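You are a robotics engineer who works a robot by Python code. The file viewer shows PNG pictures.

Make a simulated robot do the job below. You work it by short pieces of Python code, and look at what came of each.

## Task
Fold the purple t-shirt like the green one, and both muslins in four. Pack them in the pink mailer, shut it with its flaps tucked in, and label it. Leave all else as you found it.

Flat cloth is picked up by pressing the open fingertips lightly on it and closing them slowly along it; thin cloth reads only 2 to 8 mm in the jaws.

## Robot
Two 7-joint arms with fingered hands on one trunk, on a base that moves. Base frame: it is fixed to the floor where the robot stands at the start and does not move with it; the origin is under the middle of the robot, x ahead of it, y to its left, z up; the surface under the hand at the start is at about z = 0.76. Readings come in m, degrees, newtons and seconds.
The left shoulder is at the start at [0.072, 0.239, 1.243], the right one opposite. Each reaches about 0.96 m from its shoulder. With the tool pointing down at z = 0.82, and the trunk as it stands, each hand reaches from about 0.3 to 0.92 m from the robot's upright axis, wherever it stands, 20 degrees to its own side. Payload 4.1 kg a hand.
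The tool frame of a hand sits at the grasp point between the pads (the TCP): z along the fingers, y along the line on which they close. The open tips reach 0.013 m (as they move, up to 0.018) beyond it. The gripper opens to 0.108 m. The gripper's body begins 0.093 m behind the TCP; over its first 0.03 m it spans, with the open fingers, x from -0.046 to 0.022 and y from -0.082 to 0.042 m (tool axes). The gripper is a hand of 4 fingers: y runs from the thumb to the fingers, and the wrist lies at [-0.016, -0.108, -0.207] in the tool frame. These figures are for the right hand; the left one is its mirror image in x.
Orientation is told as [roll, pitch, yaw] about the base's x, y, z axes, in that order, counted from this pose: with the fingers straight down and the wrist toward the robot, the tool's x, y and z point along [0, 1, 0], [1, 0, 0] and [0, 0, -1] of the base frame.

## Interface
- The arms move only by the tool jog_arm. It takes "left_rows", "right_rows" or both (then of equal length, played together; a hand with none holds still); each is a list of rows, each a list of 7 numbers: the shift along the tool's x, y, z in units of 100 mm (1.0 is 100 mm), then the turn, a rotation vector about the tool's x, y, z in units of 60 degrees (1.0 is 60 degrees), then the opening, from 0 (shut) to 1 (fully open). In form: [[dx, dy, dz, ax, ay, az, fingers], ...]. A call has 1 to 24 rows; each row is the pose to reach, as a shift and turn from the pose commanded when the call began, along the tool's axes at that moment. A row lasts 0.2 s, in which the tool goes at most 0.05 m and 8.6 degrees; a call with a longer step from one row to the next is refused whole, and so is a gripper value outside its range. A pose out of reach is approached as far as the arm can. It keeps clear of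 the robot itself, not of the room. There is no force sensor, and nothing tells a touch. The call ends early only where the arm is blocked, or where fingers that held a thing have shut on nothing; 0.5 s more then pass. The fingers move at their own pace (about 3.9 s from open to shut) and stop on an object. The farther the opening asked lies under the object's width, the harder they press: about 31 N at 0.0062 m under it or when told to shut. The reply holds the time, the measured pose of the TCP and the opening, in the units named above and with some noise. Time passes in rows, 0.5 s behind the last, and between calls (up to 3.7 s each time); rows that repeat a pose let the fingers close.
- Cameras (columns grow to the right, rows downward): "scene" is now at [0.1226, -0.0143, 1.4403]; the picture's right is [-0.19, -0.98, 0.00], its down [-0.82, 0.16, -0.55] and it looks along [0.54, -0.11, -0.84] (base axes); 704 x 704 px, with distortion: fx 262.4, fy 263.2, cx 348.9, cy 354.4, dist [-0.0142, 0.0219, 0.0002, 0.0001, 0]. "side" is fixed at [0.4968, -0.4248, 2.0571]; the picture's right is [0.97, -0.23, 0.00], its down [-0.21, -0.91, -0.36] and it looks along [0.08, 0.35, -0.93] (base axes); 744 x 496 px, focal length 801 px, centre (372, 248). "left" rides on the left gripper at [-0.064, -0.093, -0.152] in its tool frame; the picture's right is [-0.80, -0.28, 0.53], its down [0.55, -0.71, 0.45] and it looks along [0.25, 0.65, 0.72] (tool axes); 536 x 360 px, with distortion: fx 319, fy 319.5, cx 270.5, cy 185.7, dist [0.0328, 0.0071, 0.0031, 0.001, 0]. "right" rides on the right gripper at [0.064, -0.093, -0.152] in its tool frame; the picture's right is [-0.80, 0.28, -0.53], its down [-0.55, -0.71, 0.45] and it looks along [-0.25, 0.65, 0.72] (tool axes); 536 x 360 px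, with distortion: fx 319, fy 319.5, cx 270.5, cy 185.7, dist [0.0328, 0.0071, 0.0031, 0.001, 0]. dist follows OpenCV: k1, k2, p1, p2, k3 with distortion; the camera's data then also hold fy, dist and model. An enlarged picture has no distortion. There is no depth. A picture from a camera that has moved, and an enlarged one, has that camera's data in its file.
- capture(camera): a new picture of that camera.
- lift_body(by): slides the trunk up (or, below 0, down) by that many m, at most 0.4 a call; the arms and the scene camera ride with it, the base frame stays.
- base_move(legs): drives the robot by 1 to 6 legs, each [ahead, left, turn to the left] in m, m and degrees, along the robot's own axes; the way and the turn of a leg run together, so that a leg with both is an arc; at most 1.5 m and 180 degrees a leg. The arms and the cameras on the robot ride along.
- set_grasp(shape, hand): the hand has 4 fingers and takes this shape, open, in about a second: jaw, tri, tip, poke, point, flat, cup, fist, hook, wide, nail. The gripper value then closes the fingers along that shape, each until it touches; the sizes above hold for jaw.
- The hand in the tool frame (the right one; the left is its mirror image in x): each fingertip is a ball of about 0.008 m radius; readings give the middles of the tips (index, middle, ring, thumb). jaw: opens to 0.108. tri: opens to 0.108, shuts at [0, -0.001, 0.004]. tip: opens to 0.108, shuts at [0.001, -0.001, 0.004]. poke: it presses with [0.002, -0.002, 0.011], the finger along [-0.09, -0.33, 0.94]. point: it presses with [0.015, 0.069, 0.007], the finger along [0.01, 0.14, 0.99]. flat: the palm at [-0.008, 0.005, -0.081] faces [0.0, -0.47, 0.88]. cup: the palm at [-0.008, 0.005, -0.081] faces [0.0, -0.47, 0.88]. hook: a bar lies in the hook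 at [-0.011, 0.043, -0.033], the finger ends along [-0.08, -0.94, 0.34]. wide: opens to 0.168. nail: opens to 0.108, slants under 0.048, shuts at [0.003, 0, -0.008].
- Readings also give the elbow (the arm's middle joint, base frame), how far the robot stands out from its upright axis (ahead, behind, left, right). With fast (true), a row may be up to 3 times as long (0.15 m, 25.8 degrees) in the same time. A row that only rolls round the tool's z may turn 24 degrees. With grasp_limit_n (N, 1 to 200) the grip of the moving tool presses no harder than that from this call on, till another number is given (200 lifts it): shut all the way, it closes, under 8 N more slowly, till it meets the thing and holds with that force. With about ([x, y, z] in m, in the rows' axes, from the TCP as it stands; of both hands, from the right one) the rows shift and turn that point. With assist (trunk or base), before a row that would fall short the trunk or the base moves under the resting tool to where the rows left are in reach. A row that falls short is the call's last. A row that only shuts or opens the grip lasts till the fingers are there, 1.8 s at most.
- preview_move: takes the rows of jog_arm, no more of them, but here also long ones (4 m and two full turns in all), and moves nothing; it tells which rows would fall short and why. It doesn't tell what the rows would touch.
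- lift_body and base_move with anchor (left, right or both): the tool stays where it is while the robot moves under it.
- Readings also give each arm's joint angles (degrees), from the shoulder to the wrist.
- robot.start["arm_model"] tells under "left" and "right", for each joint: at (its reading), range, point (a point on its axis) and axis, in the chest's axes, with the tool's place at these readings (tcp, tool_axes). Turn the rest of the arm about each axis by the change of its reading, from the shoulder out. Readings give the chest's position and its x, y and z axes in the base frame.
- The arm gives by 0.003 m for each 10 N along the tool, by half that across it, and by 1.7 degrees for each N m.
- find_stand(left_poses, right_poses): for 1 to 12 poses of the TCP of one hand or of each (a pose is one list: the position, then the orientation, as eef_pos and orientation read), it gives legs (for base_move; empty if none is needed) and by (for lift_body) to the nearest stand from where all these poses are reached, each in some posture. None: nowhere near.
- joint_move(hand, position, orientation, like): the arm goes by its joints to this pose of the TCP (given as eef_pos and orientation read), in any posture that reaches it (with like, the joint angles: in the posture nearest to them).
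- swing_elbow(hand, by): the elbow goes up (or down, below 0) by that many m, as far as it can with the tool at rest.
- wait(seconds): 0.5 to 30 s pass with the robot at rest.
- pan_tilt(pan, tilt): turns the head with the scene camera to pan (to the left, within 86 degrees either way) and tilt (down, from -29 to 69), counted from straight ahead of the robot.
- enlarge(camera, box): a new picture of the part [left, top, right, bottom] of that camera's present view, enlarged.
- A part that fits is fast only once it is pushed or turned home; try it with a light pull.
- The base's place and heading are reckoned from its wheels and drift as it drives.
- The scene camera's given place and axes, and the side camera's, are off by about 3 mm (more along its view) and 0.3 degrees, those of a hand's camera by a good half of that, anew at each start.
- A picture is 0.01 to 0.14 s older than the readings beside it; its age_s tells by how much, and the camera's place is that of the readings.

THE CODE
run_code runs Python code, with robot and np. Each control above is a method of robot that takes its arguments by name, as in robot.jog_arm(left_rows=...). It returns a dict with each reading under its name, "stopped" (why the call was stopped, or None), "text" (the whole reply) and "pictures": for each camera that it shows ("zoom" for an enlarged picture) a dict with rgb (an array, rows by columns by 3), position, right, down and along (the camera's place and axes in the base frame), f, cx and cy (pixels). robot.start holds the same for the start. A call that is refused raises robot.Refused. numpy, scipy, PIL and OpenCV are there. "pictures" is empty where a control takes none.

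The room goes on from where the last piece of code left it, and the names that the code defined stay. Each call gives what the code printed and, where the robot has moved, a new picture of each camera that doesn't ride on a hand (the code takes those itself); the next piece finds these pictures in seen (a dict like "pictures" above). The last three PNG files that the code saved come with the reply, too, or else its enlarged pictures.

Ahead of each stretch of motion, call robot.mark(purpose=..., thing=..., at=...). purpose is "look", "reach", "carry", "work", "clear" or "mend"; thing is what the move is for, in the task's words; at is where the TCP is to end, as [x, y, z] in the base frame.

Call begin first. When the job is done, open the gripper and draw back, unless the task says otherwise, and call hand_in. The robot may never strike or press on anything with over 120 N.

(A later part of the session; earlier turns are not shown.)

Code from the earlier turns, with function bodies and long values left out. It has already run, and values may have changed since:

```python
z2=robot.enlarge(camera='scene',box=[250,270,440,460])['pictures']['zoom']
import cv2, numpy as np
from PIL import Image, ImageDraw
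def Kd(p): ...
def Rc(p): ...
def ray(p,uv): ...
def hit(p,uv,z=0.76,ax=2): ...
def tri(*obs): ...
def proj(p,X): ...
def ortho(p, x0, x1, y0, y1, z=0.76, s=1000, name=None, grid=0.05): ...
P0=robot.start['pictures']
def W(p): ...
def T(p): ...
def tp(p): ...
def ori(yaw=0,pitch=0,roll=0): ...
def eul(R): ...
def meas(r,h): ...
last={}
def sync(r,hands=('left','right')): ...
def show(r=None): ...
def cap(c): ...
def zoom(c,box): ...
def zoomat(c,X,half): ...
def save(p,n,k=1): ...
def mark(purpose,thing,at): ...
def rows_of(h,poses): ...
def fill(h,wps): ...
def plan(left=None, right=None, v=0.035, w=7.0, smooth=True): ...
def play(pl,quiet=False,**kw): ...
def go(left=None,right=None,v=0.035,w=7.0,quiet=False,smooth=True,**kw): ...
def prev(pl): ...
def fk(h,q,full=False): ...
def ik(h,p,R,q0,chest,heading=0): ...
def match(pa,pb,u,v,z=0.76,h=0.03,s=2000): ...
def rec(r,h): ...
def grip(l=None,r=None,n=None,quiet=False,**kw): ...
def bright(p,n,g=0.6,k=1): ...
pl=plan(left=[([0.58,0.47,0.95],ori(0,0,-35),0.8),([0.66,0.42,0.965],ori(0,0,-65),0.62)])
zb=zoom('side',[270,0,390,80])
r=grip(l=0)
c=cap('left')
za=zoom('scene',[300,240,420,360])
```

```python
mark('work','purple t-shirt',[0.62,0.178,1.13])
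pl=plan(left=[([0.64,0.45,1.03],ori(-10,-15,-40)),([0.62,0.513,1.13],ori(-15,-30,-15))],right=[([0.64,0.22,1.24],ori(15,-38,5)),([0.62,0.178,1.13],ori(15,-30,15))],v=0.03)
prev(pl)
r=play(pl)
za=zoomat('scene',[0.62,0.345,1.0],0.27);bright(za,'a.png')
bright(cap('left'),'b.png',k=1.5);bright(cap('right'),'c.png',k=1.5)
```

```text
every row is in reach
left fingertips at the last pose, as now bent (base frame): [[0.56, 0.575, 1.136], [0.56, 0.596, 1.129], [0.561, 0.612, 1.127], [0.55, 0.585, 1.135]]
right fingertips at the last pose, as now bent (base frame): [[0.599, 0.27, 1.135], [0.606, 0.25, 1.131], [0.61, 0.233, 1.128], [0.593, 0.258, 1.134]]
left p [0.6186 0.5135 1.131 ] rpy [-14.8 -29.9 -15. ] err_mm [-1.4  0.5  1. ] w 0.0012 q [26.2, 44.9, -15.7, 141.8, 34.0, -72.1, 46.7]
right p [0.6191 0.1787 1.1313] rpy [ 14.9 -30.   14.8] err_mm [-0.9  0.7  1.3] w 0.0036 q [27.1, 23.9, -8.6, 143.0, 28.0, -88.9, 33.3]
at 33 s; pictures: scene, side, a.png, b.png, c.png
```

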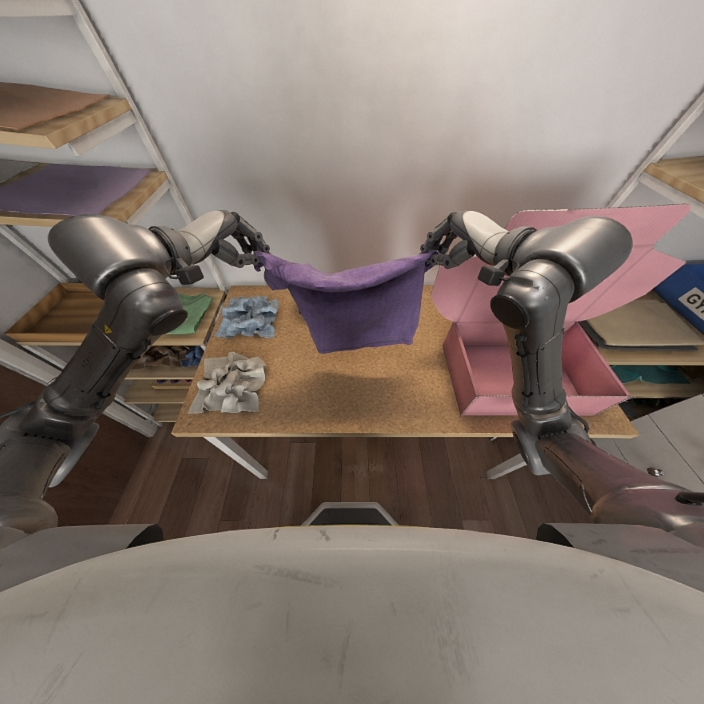

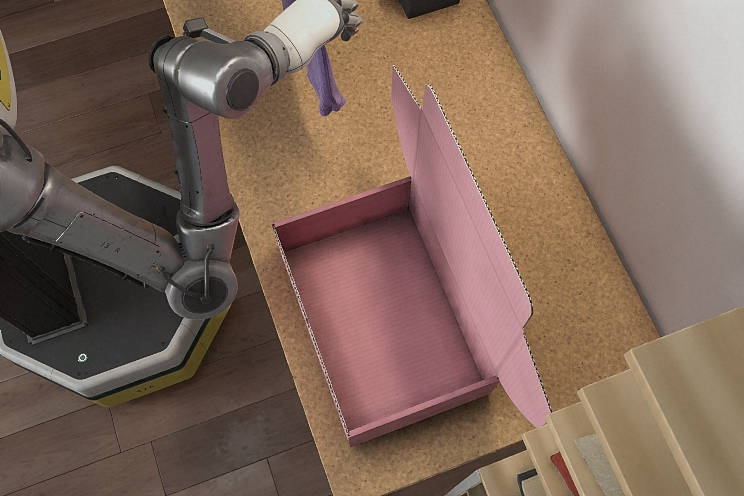

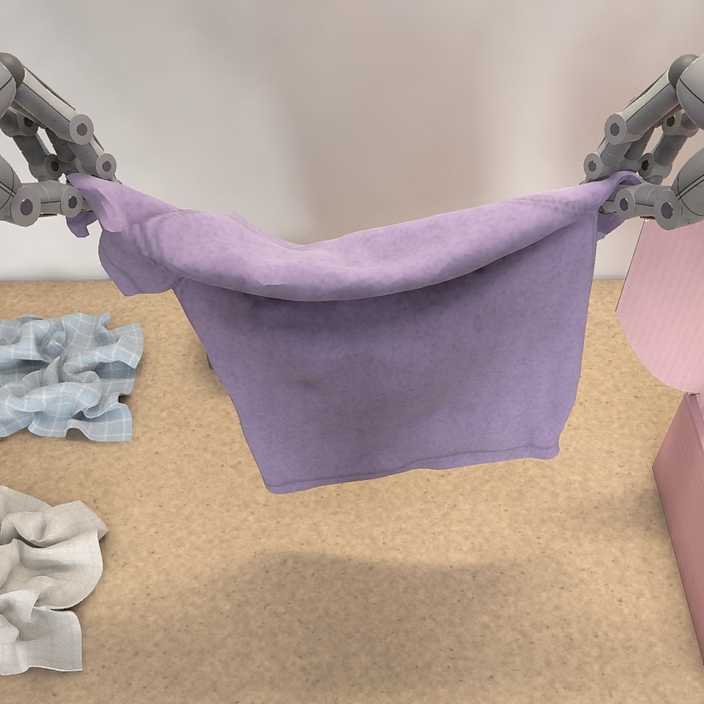

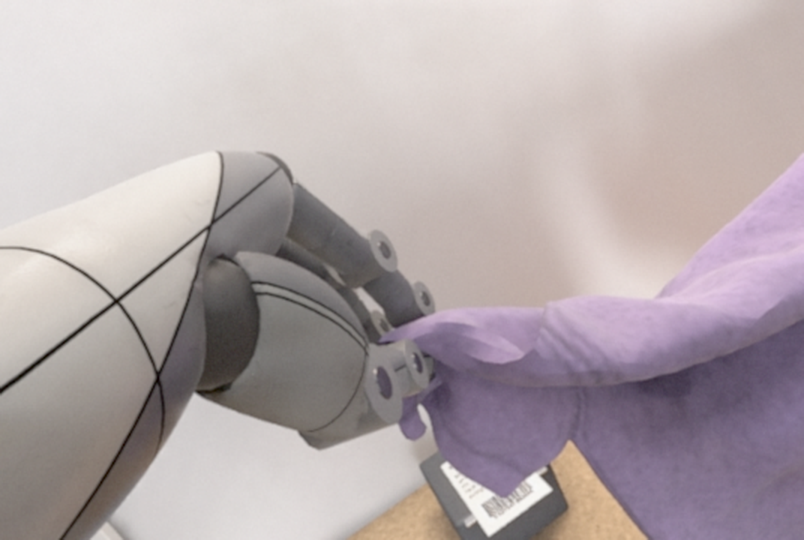

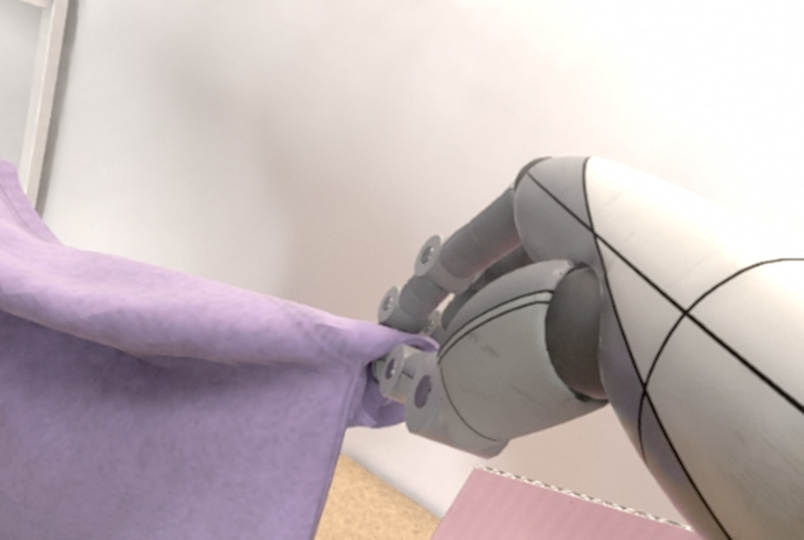

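```python
zt=zoom('scene',[270,225,380,335]);bright(zt,'a.png',g=0.9)
zr=zoom('right',[0,80,200,215]);bright(zr,'b.png',g=0.8,k=1.5)
zb=zoom('side',[250,0,430,120]);bright(zb,'c.png',g=0.8)
for uv in[(272,492),(558,457),(178,288),(597,225)]: print(hit(za,uv,0.62,0))
```

```text
[0.62   0.4234 0.8189]
[0.62   0.1633 0.8772]
[0.62   0.4679 1.0635]
[0.62   0.1852 1.1187]
at 33 s; pictures: a.png, b.png, c.png
```

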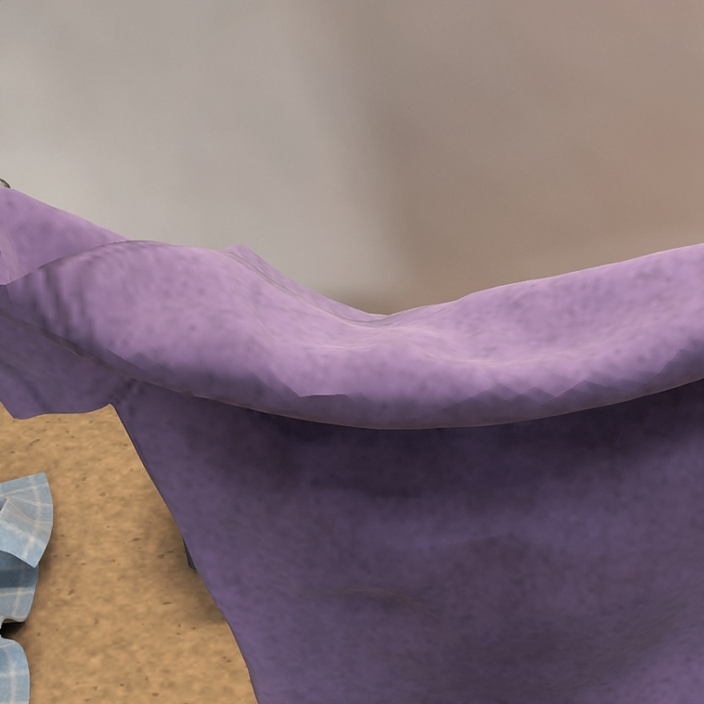

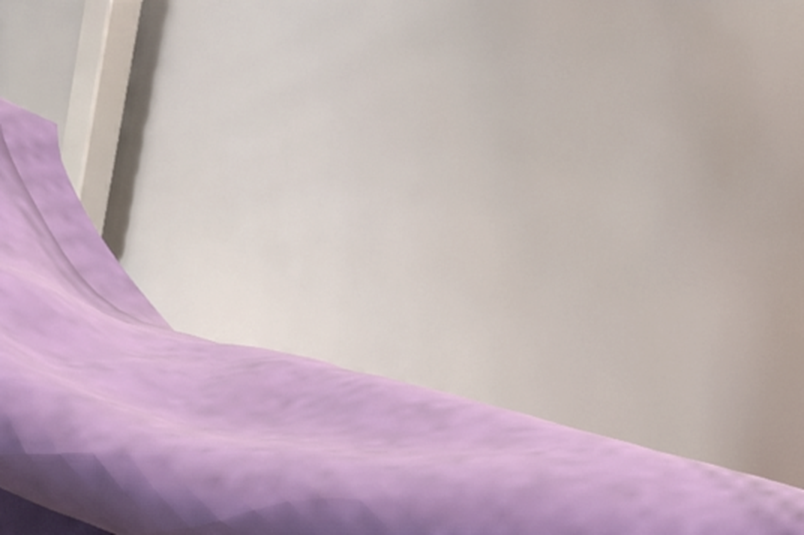

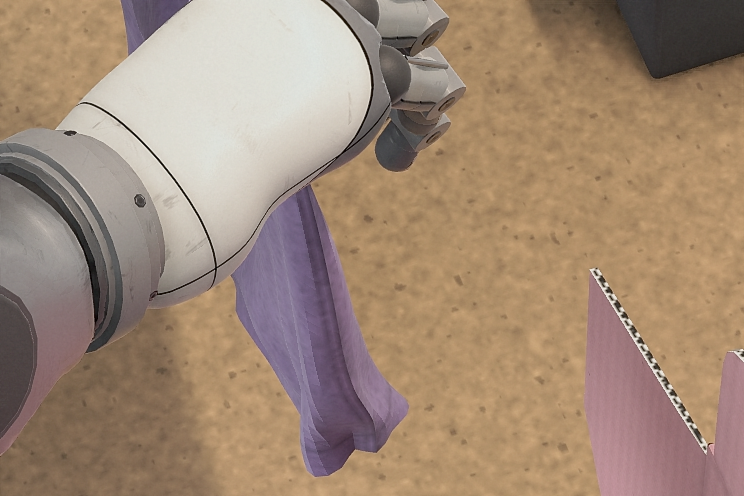

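```python
mark('work','purple t-shirt',[0.615,0.35,0.97])
pl=plan(left=[([0.635,0.47,1.23],ori(-15,-38,-10)),([0.64,0.40,1.29],ori(-15,-45,-10))],right=[([0.62,0.24,1.03],ori(8,-15,40)),([0.615,0.35,0.975],ori(0,0,65))],v=0.03)
prev(pl)
r=play(pl,quiet=True)
r=grip(r=0.5,n=3,quiet=True)
r=go(right=[([0.615,0.27,0.985],None,0.6)],v=0.03)
za=zoomat('scene',[0.63,0.37,1.05],0.22);bright(za,'a.png')
c=cap('right');bright(c,'c.png',k=2)
```

```text
every row is in reach
left fingertips at the last pose, as now bent (base frame): [[0.593, 0.463, 1.298], [0.594, 0.486, 1.293], [0.593, 0.503, 1.291], [0.585, 0.475, 1.295]]
right fingertips at the last pose, as now bent (base frame): [[0.577, 0.435, 0.983], [0.575, 0.424, 0.964], [0.573, 0.414, 0.95], [0.569, 0.425, 0.979]]
left p [0.6388 0.4002 1.2907] rpy [-10.3 -45.  -14.7] err_mm [-1.2  0.2  0.7] w 0.0012 q [54.2, 34.1, -28.6, 139.3, 16.8, -86.9, 56.1]
right p [0.6149 0.2706 0.9864] rpy [65.  -0.1  0.2] err_mm [-0.1  0.6  1.4] w 0.0654 q [11.6, 22.9, -17.4, 126.4, 45.1, -56.8, 62.8]
at 41 s; pictures: scene, side, a.png, c.png
```

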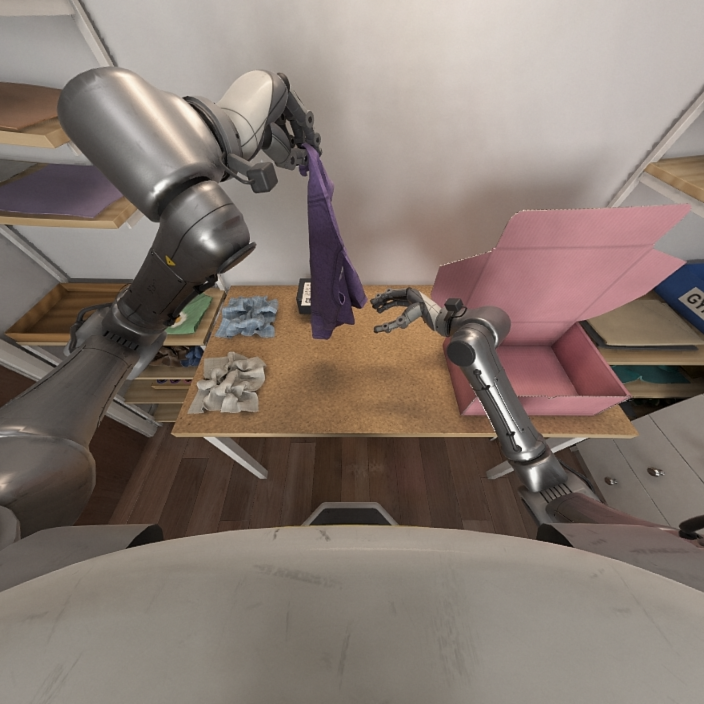

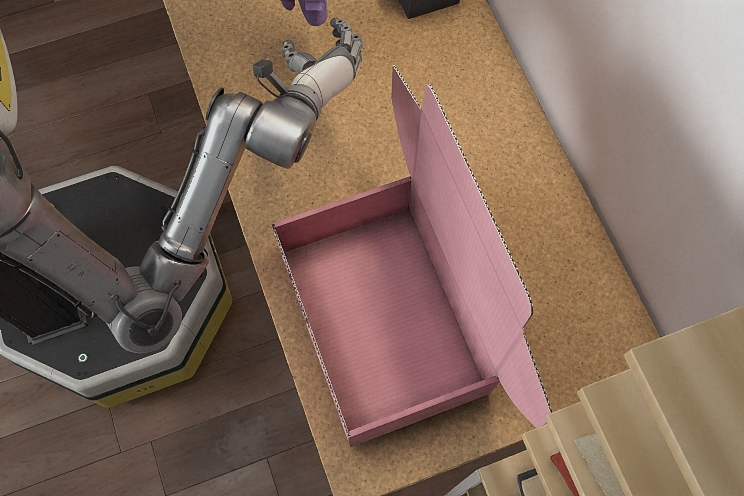

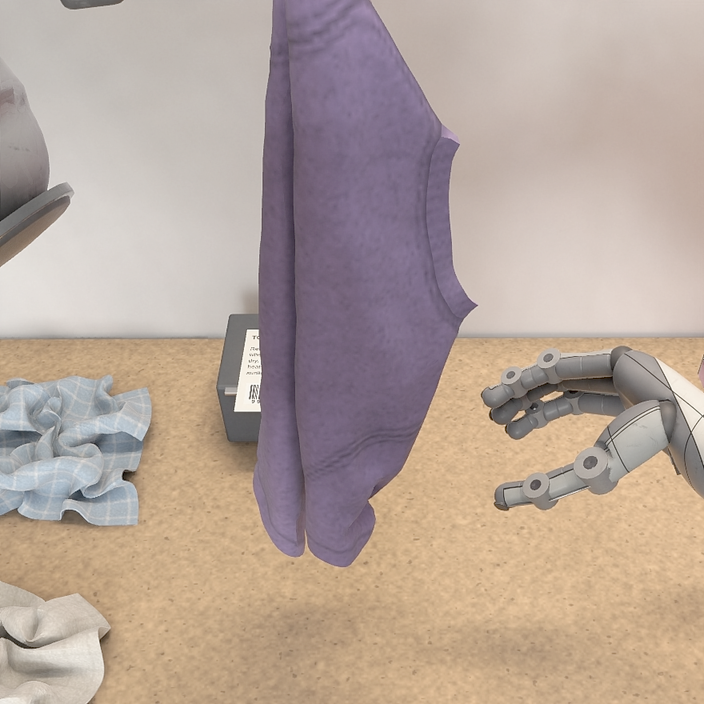

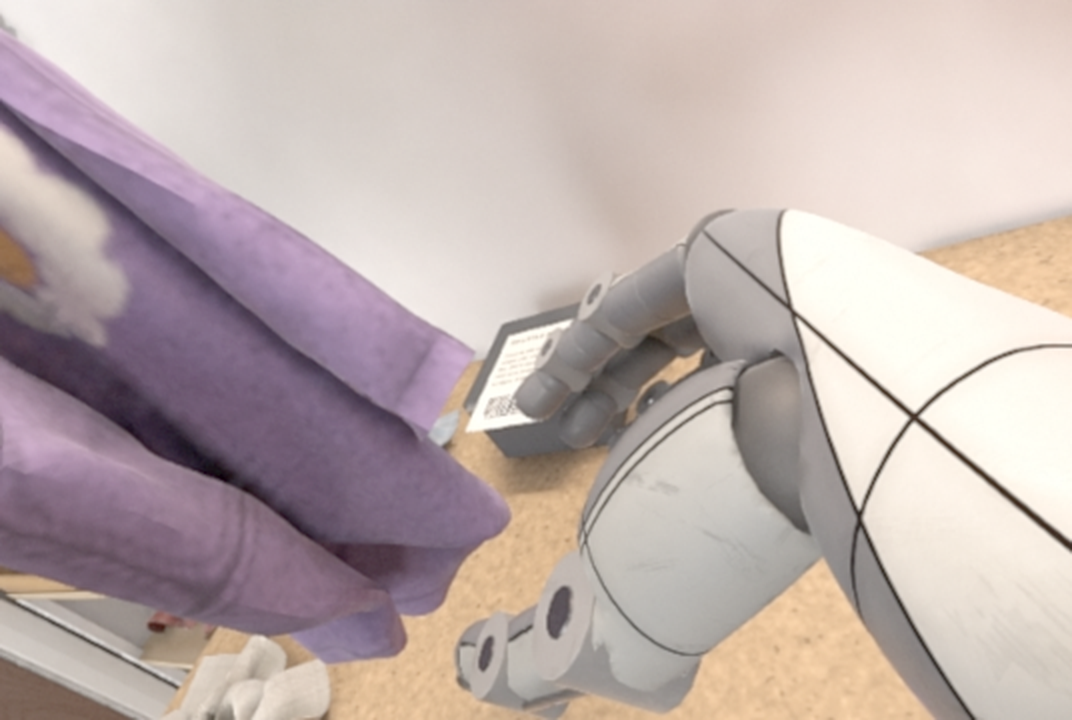

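```python
print(tri((c,(240/2,505/2)),(za,(416,432))))
print(tri((c,(395/2,605/2)),(za,(374,515))))
print(tri((c,(400/2,650/2)),(za,(350,565))))
print(tri((c,(300/2,635/2)),(za,(308,550))))
print(tri((c,(340/2,570/2)),(za,(390,485))))
print(tri((c,(5/2,490/2)),(za,(477,305))))
zb=zoom('side',[250,0,400,100]);bright(zb,'b.png',g=0.8)
za2=zoomat('scene',[0.6,0.38,0.97],0.08);bright(za2,'a.png')
```

```text
(array([0.5857, 0.33  , 1.0304]), np.float64(0.0019790832845419143))
(array([0.601 , 0.36  , 0.9375]), np.float64(0.00523288760981084))
(array([0.5914, 0.3802, 0.9021]), np.float64(0.011987540668006643))
(array([0.5814, 0.407 , 0.933 ]), np.float64(0.012362656967745777))
(array([0.5936, 0.3476, 0.977 ]), np.float64(0.004894978324150401))
(array([0.5695, 0.2977, 1.1026]), np.float64(0.02584642015999095))
at 44 s; pictures: b.png, a.png
```

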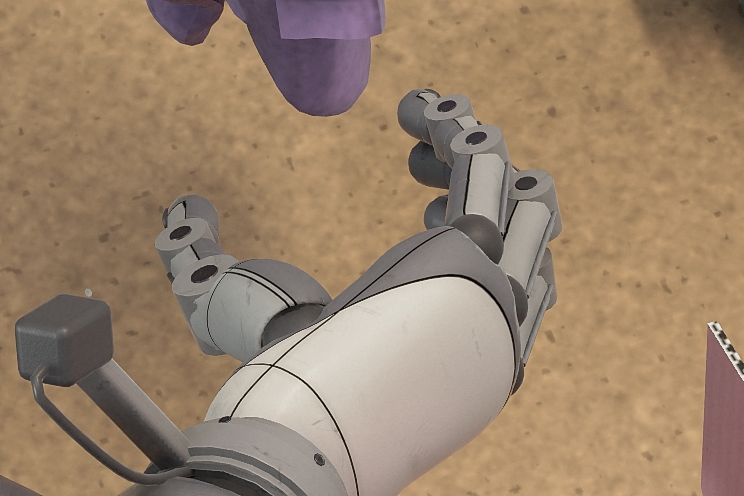

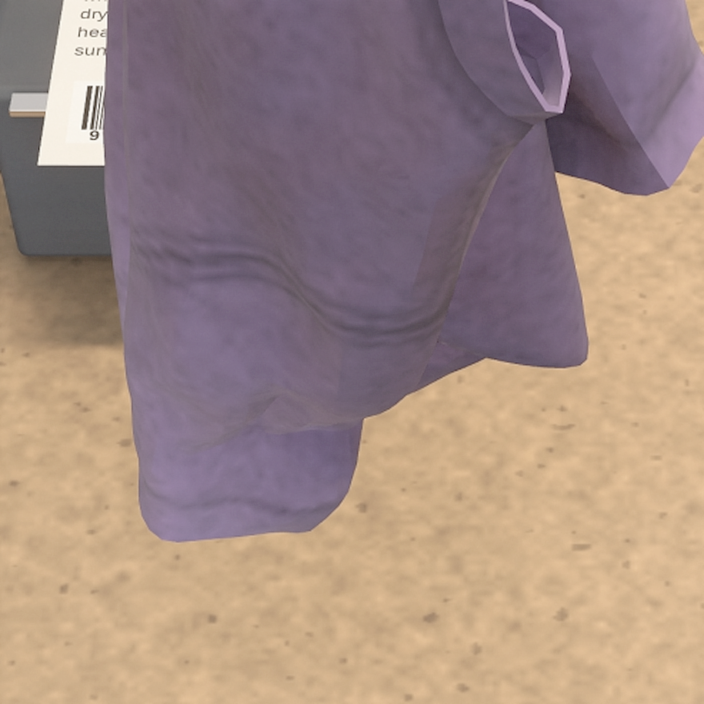

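```python
robot.wait(seconds=4)
za=zoomat('scene',[0.62,0.38,1.03],0.16);c=cap('right')
zb=zoom('side',[250,0,400,100])
za2=zoomat('scene',[0.62,0.38,1.03],0.16)
bright(za,'a.png');bright(c,'c.png',k=2);bright(za2,'b.png')
```

```text
at 48 s; pictures: scene, side, a.png, c.png, b.png
```

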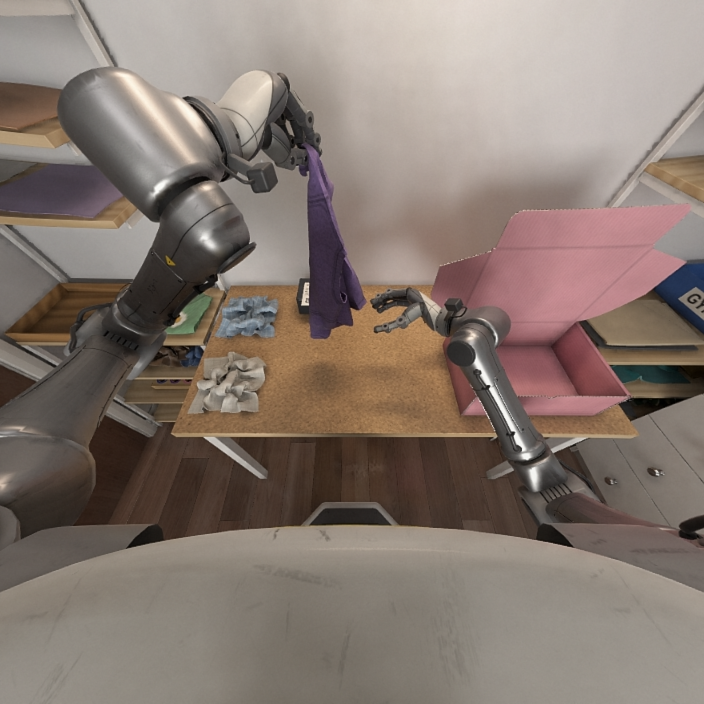

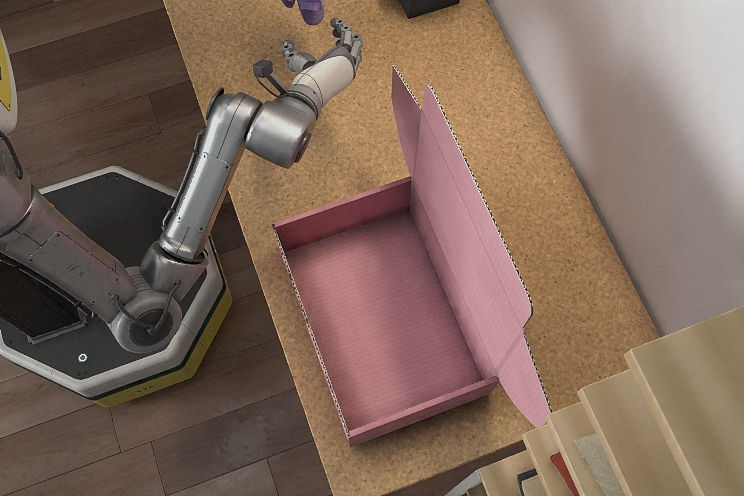

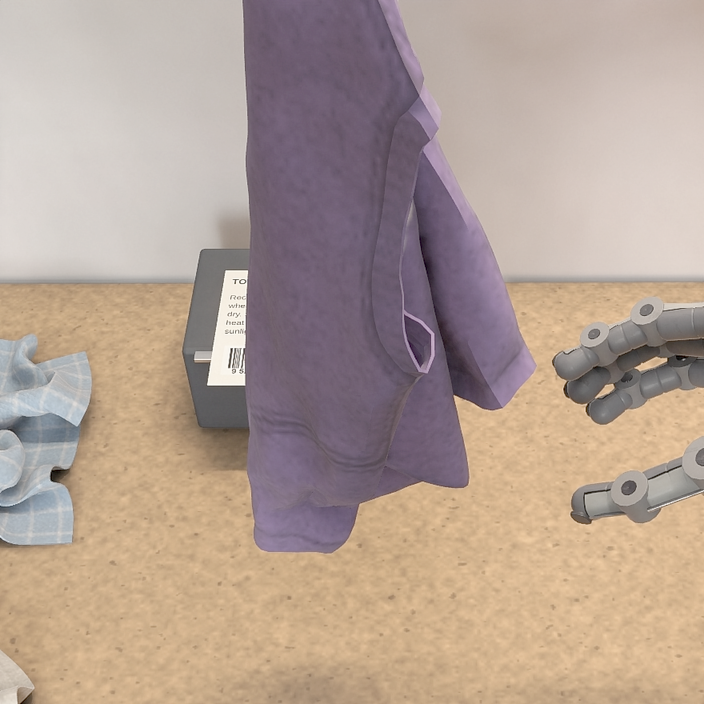

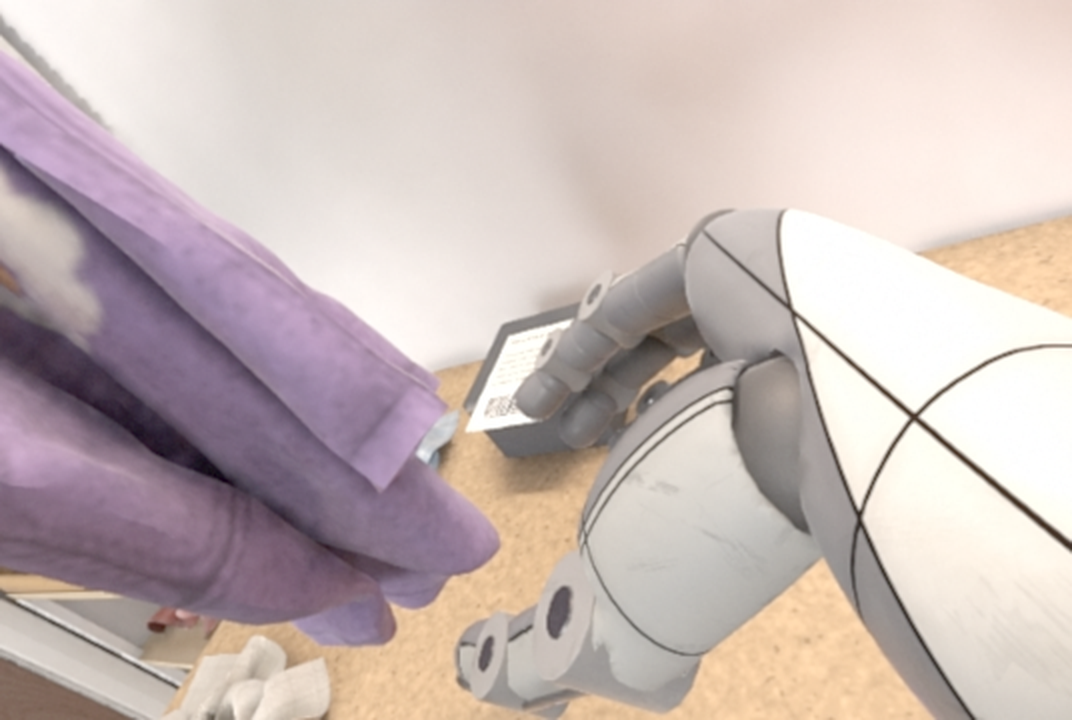

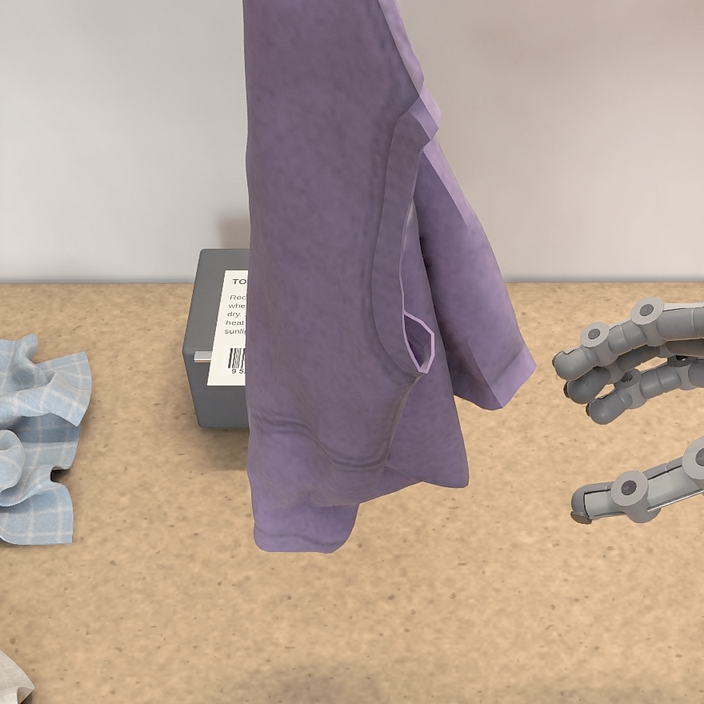

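```python
def epi(pa,uv,pb,name,rng=(0.15,1.0),k=2,extra=[]):
    a=(255*(pb['rgb']/255.)**0.6).astype(np.uint8);I=Image.fromarray(a).resize((int(a.shape[1]*k),int(a.shape[0]*k)),Image.LANCZOS);D=ImageDraw.Draw(I)
    for j,q in enumerate(uv):
        o,v=ray(pa,q)
        for t in np.arange(rng[0],rng[1],0.02):
            X=o+v*t;x,y=proj(pb,X)[0]*k;D.ellipse([x-2,y-2,x+2,y+2],fill=['red','yellow','lime','cyan','blue','white'][j%6]);D.text((x+3,y),'%d'%round(t*100),fill='black')
    I.save(name)
pts=[(385,465),(400,410),(355,505),(335,550),(465,485),(420,375)]
epi(za,pts,c,'c.png',rng=(0.52,0.76))
bright(zb,'b.png')
for q in pts: o,v=ray(za,q);print(q,[(o+v*t).round(3) for t in(0.58,0.62,0.66,0.70)])
```

```text
(385, 465) [array([0.562, 0.363, 1.019]), array([0.589, 0.365, 0.99 ]), array([0.617, 0.368, 0.961]), array([0.644, 0.37 , 0.932])]
(400, 410) [array([0.58 , 0.357, 1.036]), array([0.608, 0.359, 1.008]), array([0.636, 0.36 , 0.979]), array([0.665, 0.362, 0.951])]
(355, 505) [array([0.549, 0.376, 1.008]), array([0.575, 0.379, 0.978]), array([0.601, 0.383, 0.948]), array([0.627, 0.386, 0.918])]
(335, 550) [array([0.533, 0.385, 0.996]), array([0.558, 0.389, 0.965]), array([0.584, 0.392, 0.934]), array([0.609, 0.396, 0.904])]
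(465, 485) [array([0.557, 0.328, 1.013]), array([0.584, 0.328, 0.983]), array([0.61 , 0.328, 0.954]), array([0.637, 0.328, 0.924])]
(420, 375) [array([0.59 , 0.348, 1.046]), array([0.619, 0.349, 1.019]), array([0.649, 0.351, 0.991]), array([0.678, 0.352, 0.964])]
at 48 s; pictures: c.png, b.png
```

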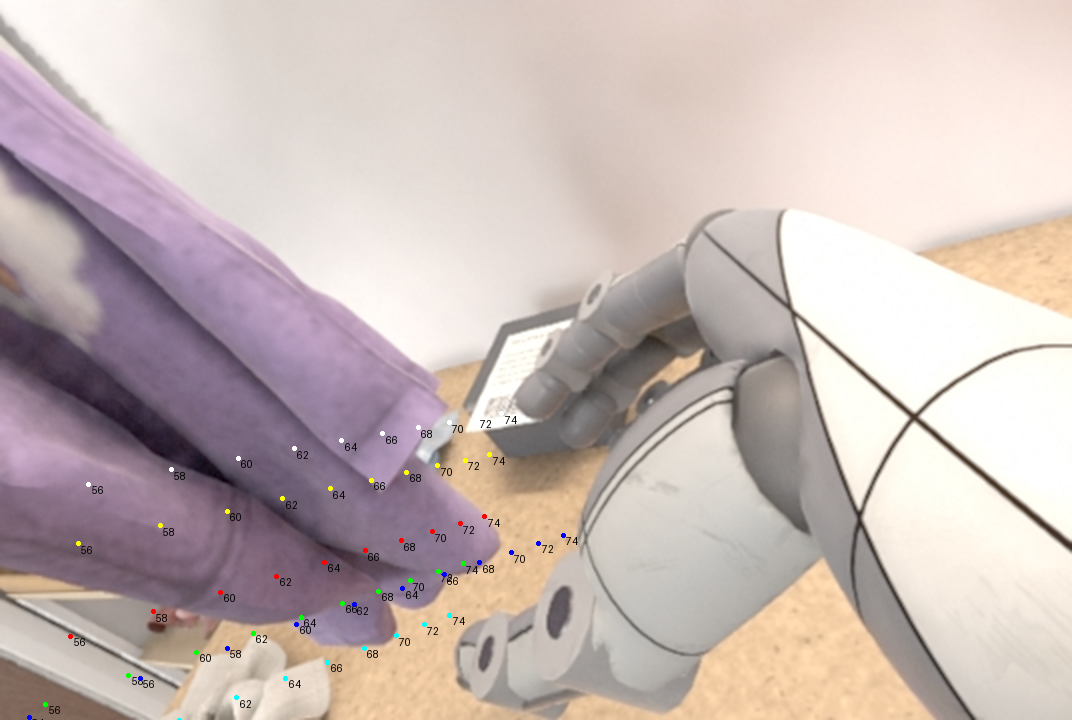

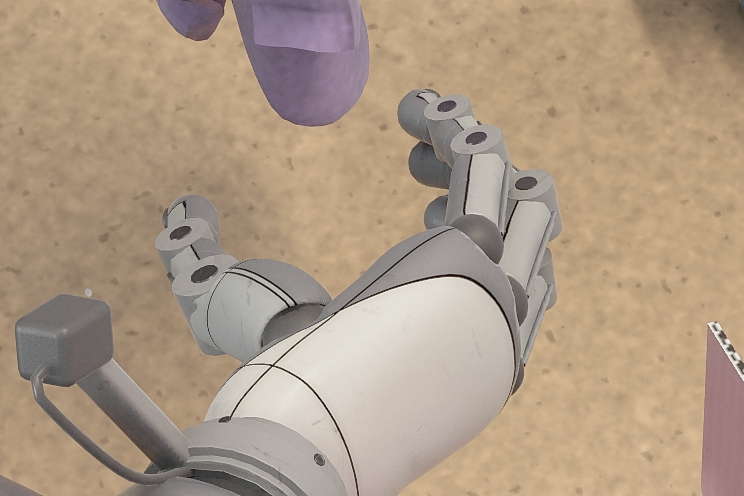

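```python
mark('reach','purple t-shirt',[0.583,0.379,1.0])
r=go(right=[([0.556,0.325,1.022],ori(-30,0,68),0.45),([0.583,0.379,1.0],None,0.42)],v=[0.03,0.02])
za=zoomat('scene',[0.58,0.38,1.02],0.1);c=cap('right')
bright(za,'a.png');bright(c,'c.png',k=2)
```

```text
left p [0.6386 0.4008 1.2909] rpy [-10.3 -45.1 -14.7] err_mm [-1.4  0.8  0.9] w 0.0012 q [54.1, 34.0, -28.7, 139.2, 16.6, -86.8, 56.1]
right p [0.5825 0.3804 1.0006] rpy [ 67.9   0.1 -30. ] err_mm [-0.5  1.4  0.6] w 0.0441 q [8.4, 6.6, -46.4, 124.8, -26.3, -62.3, 109.1]
at 51 s; pictures: scene, side, a.png, c.png
```

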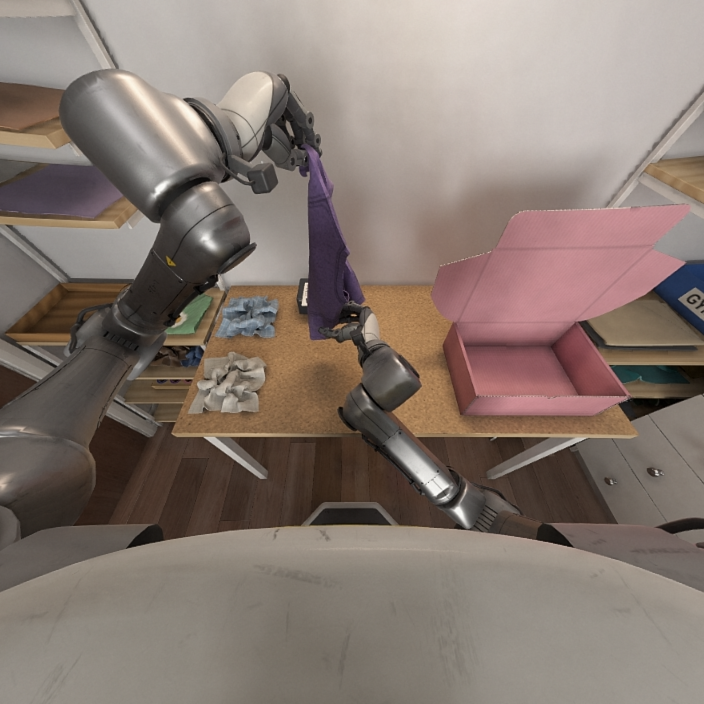

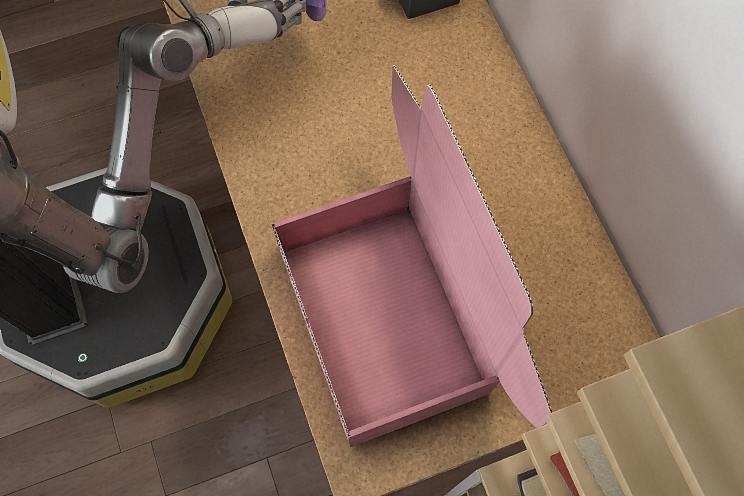

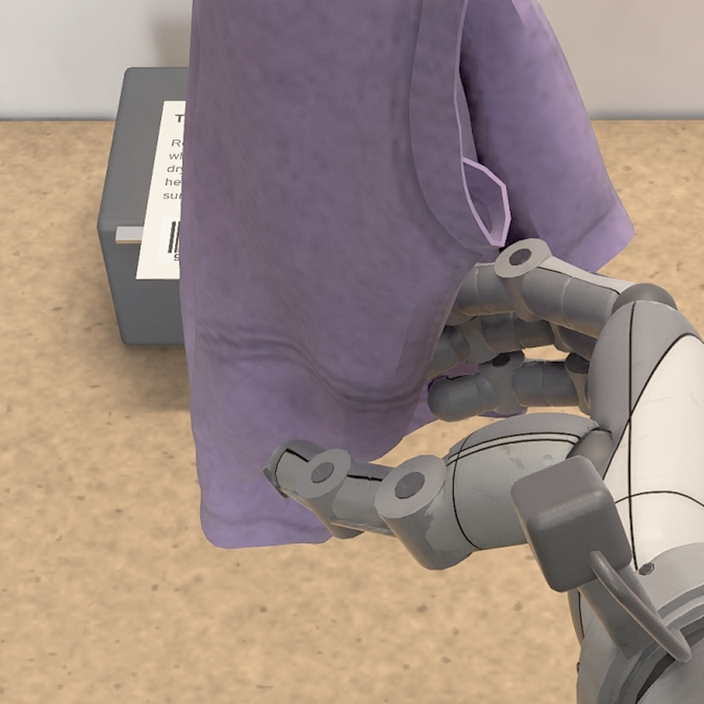

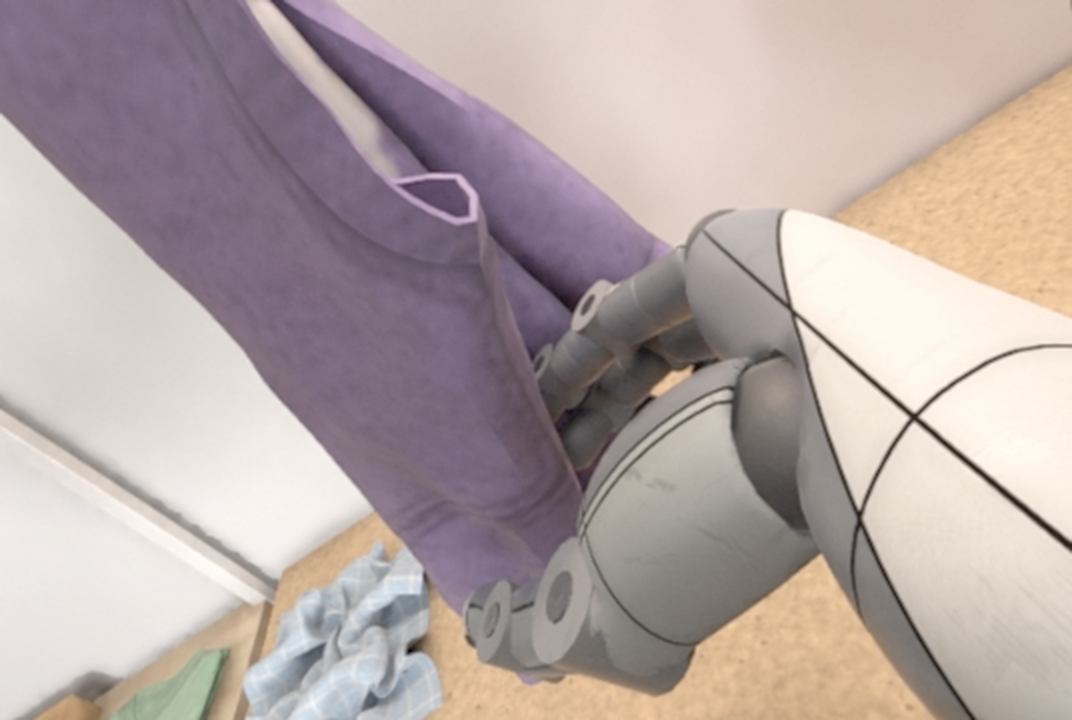

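```python
r=grip(r=0,quiet=True);print(r['right_width'])
mark('work','purple t-shirt',[0.56,0.235,1.16])
pl=plan(left=[([0.60,0.49,1.23],ori(-15,-30,-12)),([0.56,0.528,1.14],ori(-15,-15,-15))],right=[([0.57,0.28,1.06],ori(-5,-10,40)),([0.56,0.237,1.16],ori(15,-15,15))],v=0.03)
prev(pl)
```

```text
0.0069
every row is in reach
left fingertips at the last pose, as now bent (base frame): [[0.499, 0.58, 1.143], [0.498, 0.602, 1.138], [0.497, 0.62, 1.135], [0.491, 0.591, 1.144]]
right fingertips at the last pose, as now bent (base frame): [[0.534, 0.317, 1.162], [0.537, 0.3, 1.157], [0.543, 0.285, 1.155], [0.524, 0.309, 1.163]]
at 54 s; pictures: scene, side
```

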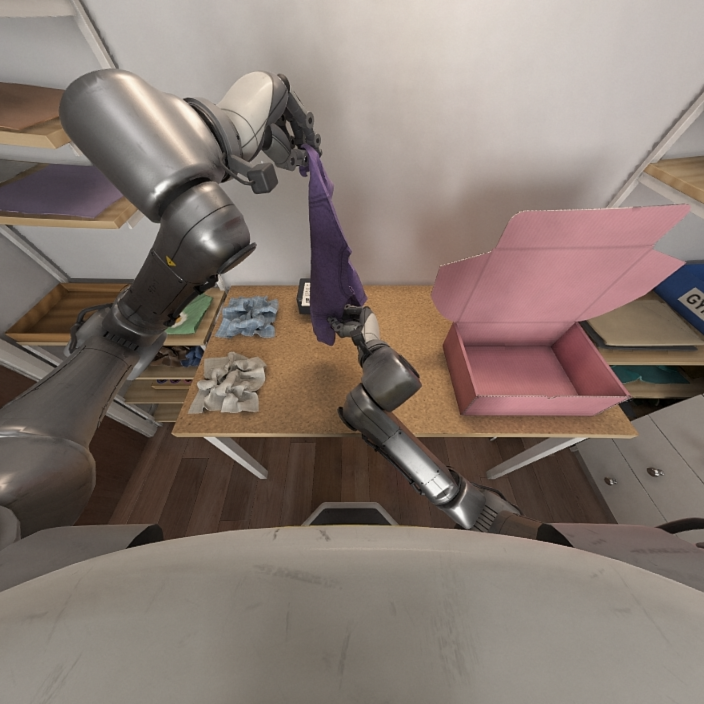

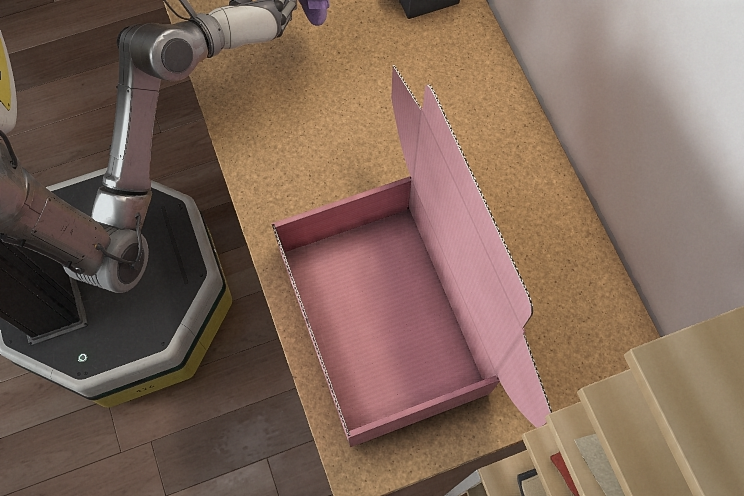

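```python
r=play(pl)
mark('carry','purple t-shirt',[0.44,0.237,1.16])
r=robot.base_move(legs=[[-0.12,0,0]]);sync(r);show();print(T(r['chest position']),r['robot x, y, heading'])
za=zoomat('scene',[0.44,0.37,1.0],0.27);bright(za,'a.png')
cl=cap('left');cr=cap('right');bright(cl,'b.png',k=1.5);bright(cr,'c.png',k=1.5)
```

```text
left p [0.5592 0.5285 1.1406] rpy [-15.2 -14.9 -14.9] err_mm [-0.8  0.5  0.6] w 0.0012 q [119.7, 91.4, -134.7, 144.3, 17.6, -28.9, 108.9]
right p [0.5586 0.2386 1.1608] rpy [ 15.2 -15.1  14.8] err_mm [-1.4  1.6  0.8] w 0.0012 q [134.4, 70.4, -144.3, 144.4, 7.9, -36.0, 139.1]
left p [0.4384 0.5273 1.1406] rpy [-15.1 -15.  -14.9] err_mm [0. 0. 0.] w 0.0012 q [119.6, 91.3, -134.6, 144.2, 17.6, -28.9, 109.0]
right p [0.4382 0.237  1.1605] rpy [ 15.2 -15.1  14.8] err_mm [0. 0. 0.] w 0.0012 q [134.3, 70.4, -144.3, 144.3, 7.9, -35.9, 139.1]
[-0.0777  0.3277  1.2433] [-0.1206, 0.3123, 8.1]
at 65 s; pictures: scene, side, a.png, b.png, c.png
```

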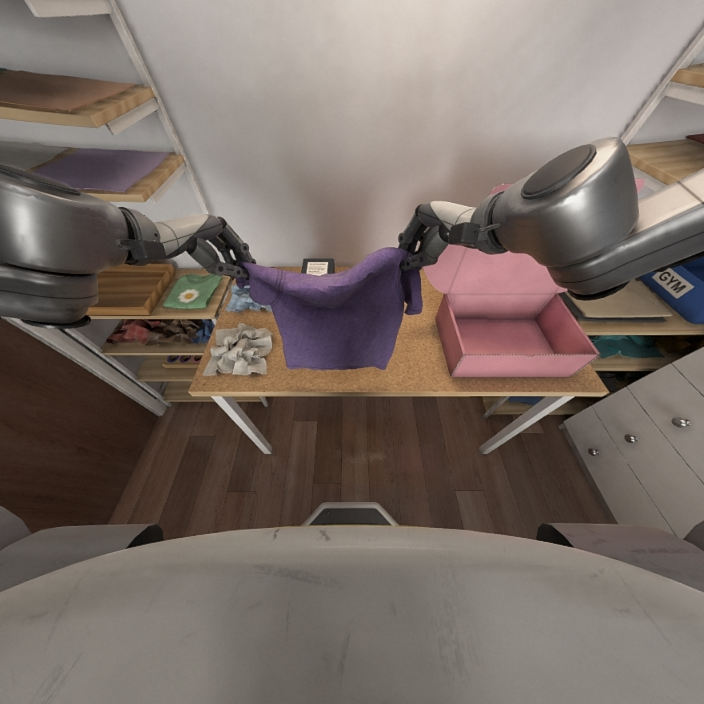

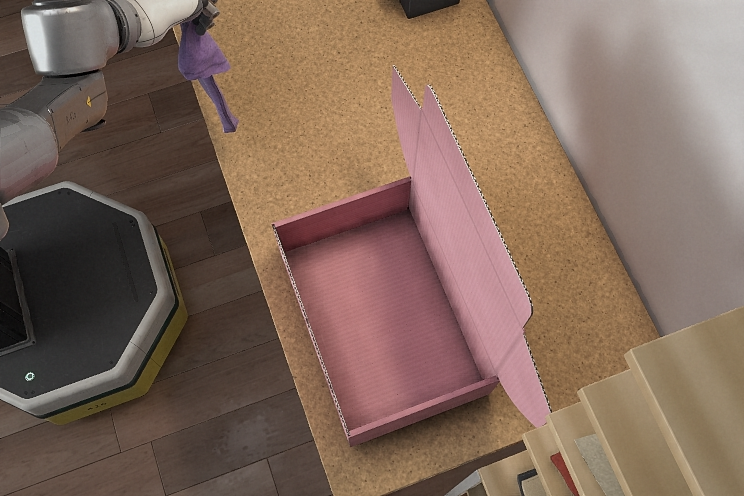

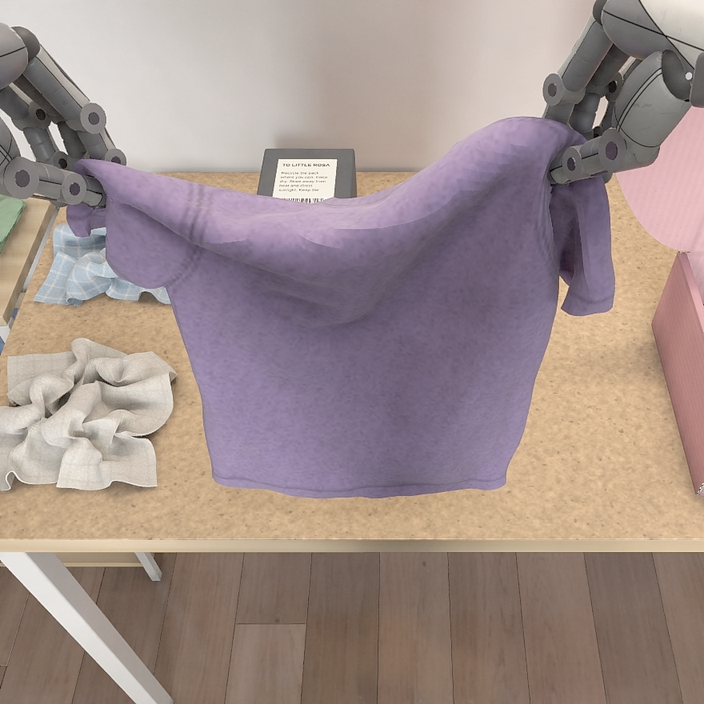

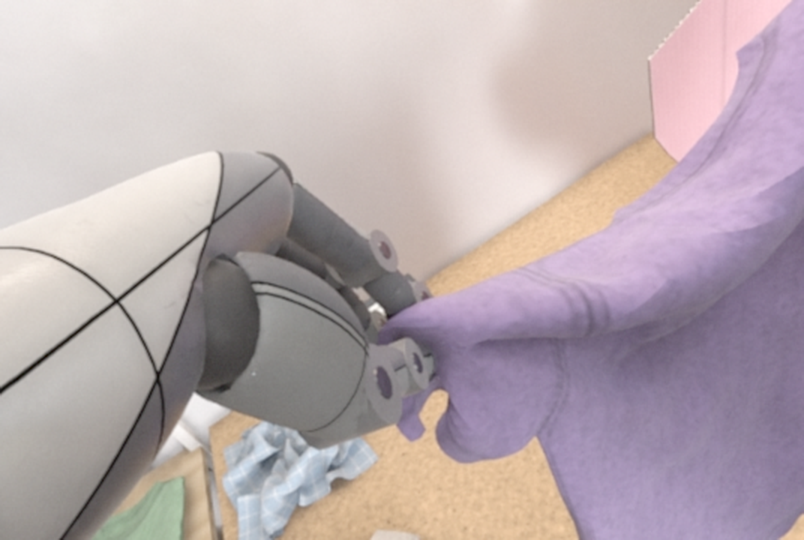

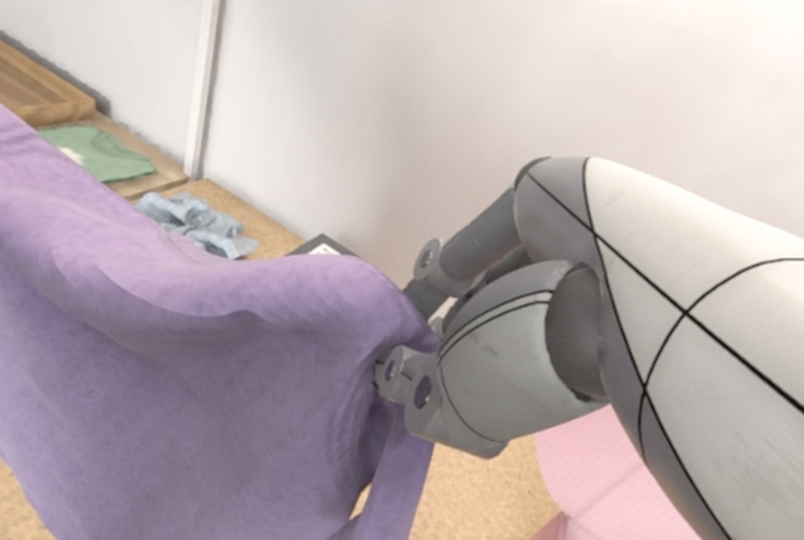

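```python
zb=zoom('side',[170,20,330,150])
sd=cap('side')
print('hem R',tri((za,(505,486)),(sd,(230,131))), 'hem L',hit(za,(215,484),0.44,0))
print('edge',hit(za,(20,539)),hit(za,(690,539)))
print(last['left_elbow'],last['right_elbow'])
zd=zoomat('scene',[0.88,0.455,0.82],0.1);save(zd,'a.png')
Z2=tp(z2)
# label corners in older views
L0=tp(P0['scene'])
Image.fromarray(Z2['rgb'][150:330,480:670]).resize((760,720),Image.LANCZOS).save('b.png')
print(proj(zd,[[0.83,0.45,0.85]]))
```

```text
hem R (array([0.4387, 0.2393, 0.8246]), np.float64(0.009028662577421355)) hem L [0.44   0.5142 0.8056]
edge [0.401  0.7116 0.76  ] [0.411  0.0444 0.76  ]
[0.006, 0.901, 1.423] [0.219, -0.108, 1.512]
[[353.8423 385.1804]]
at 67 s; pictures: a.png, b.png
```

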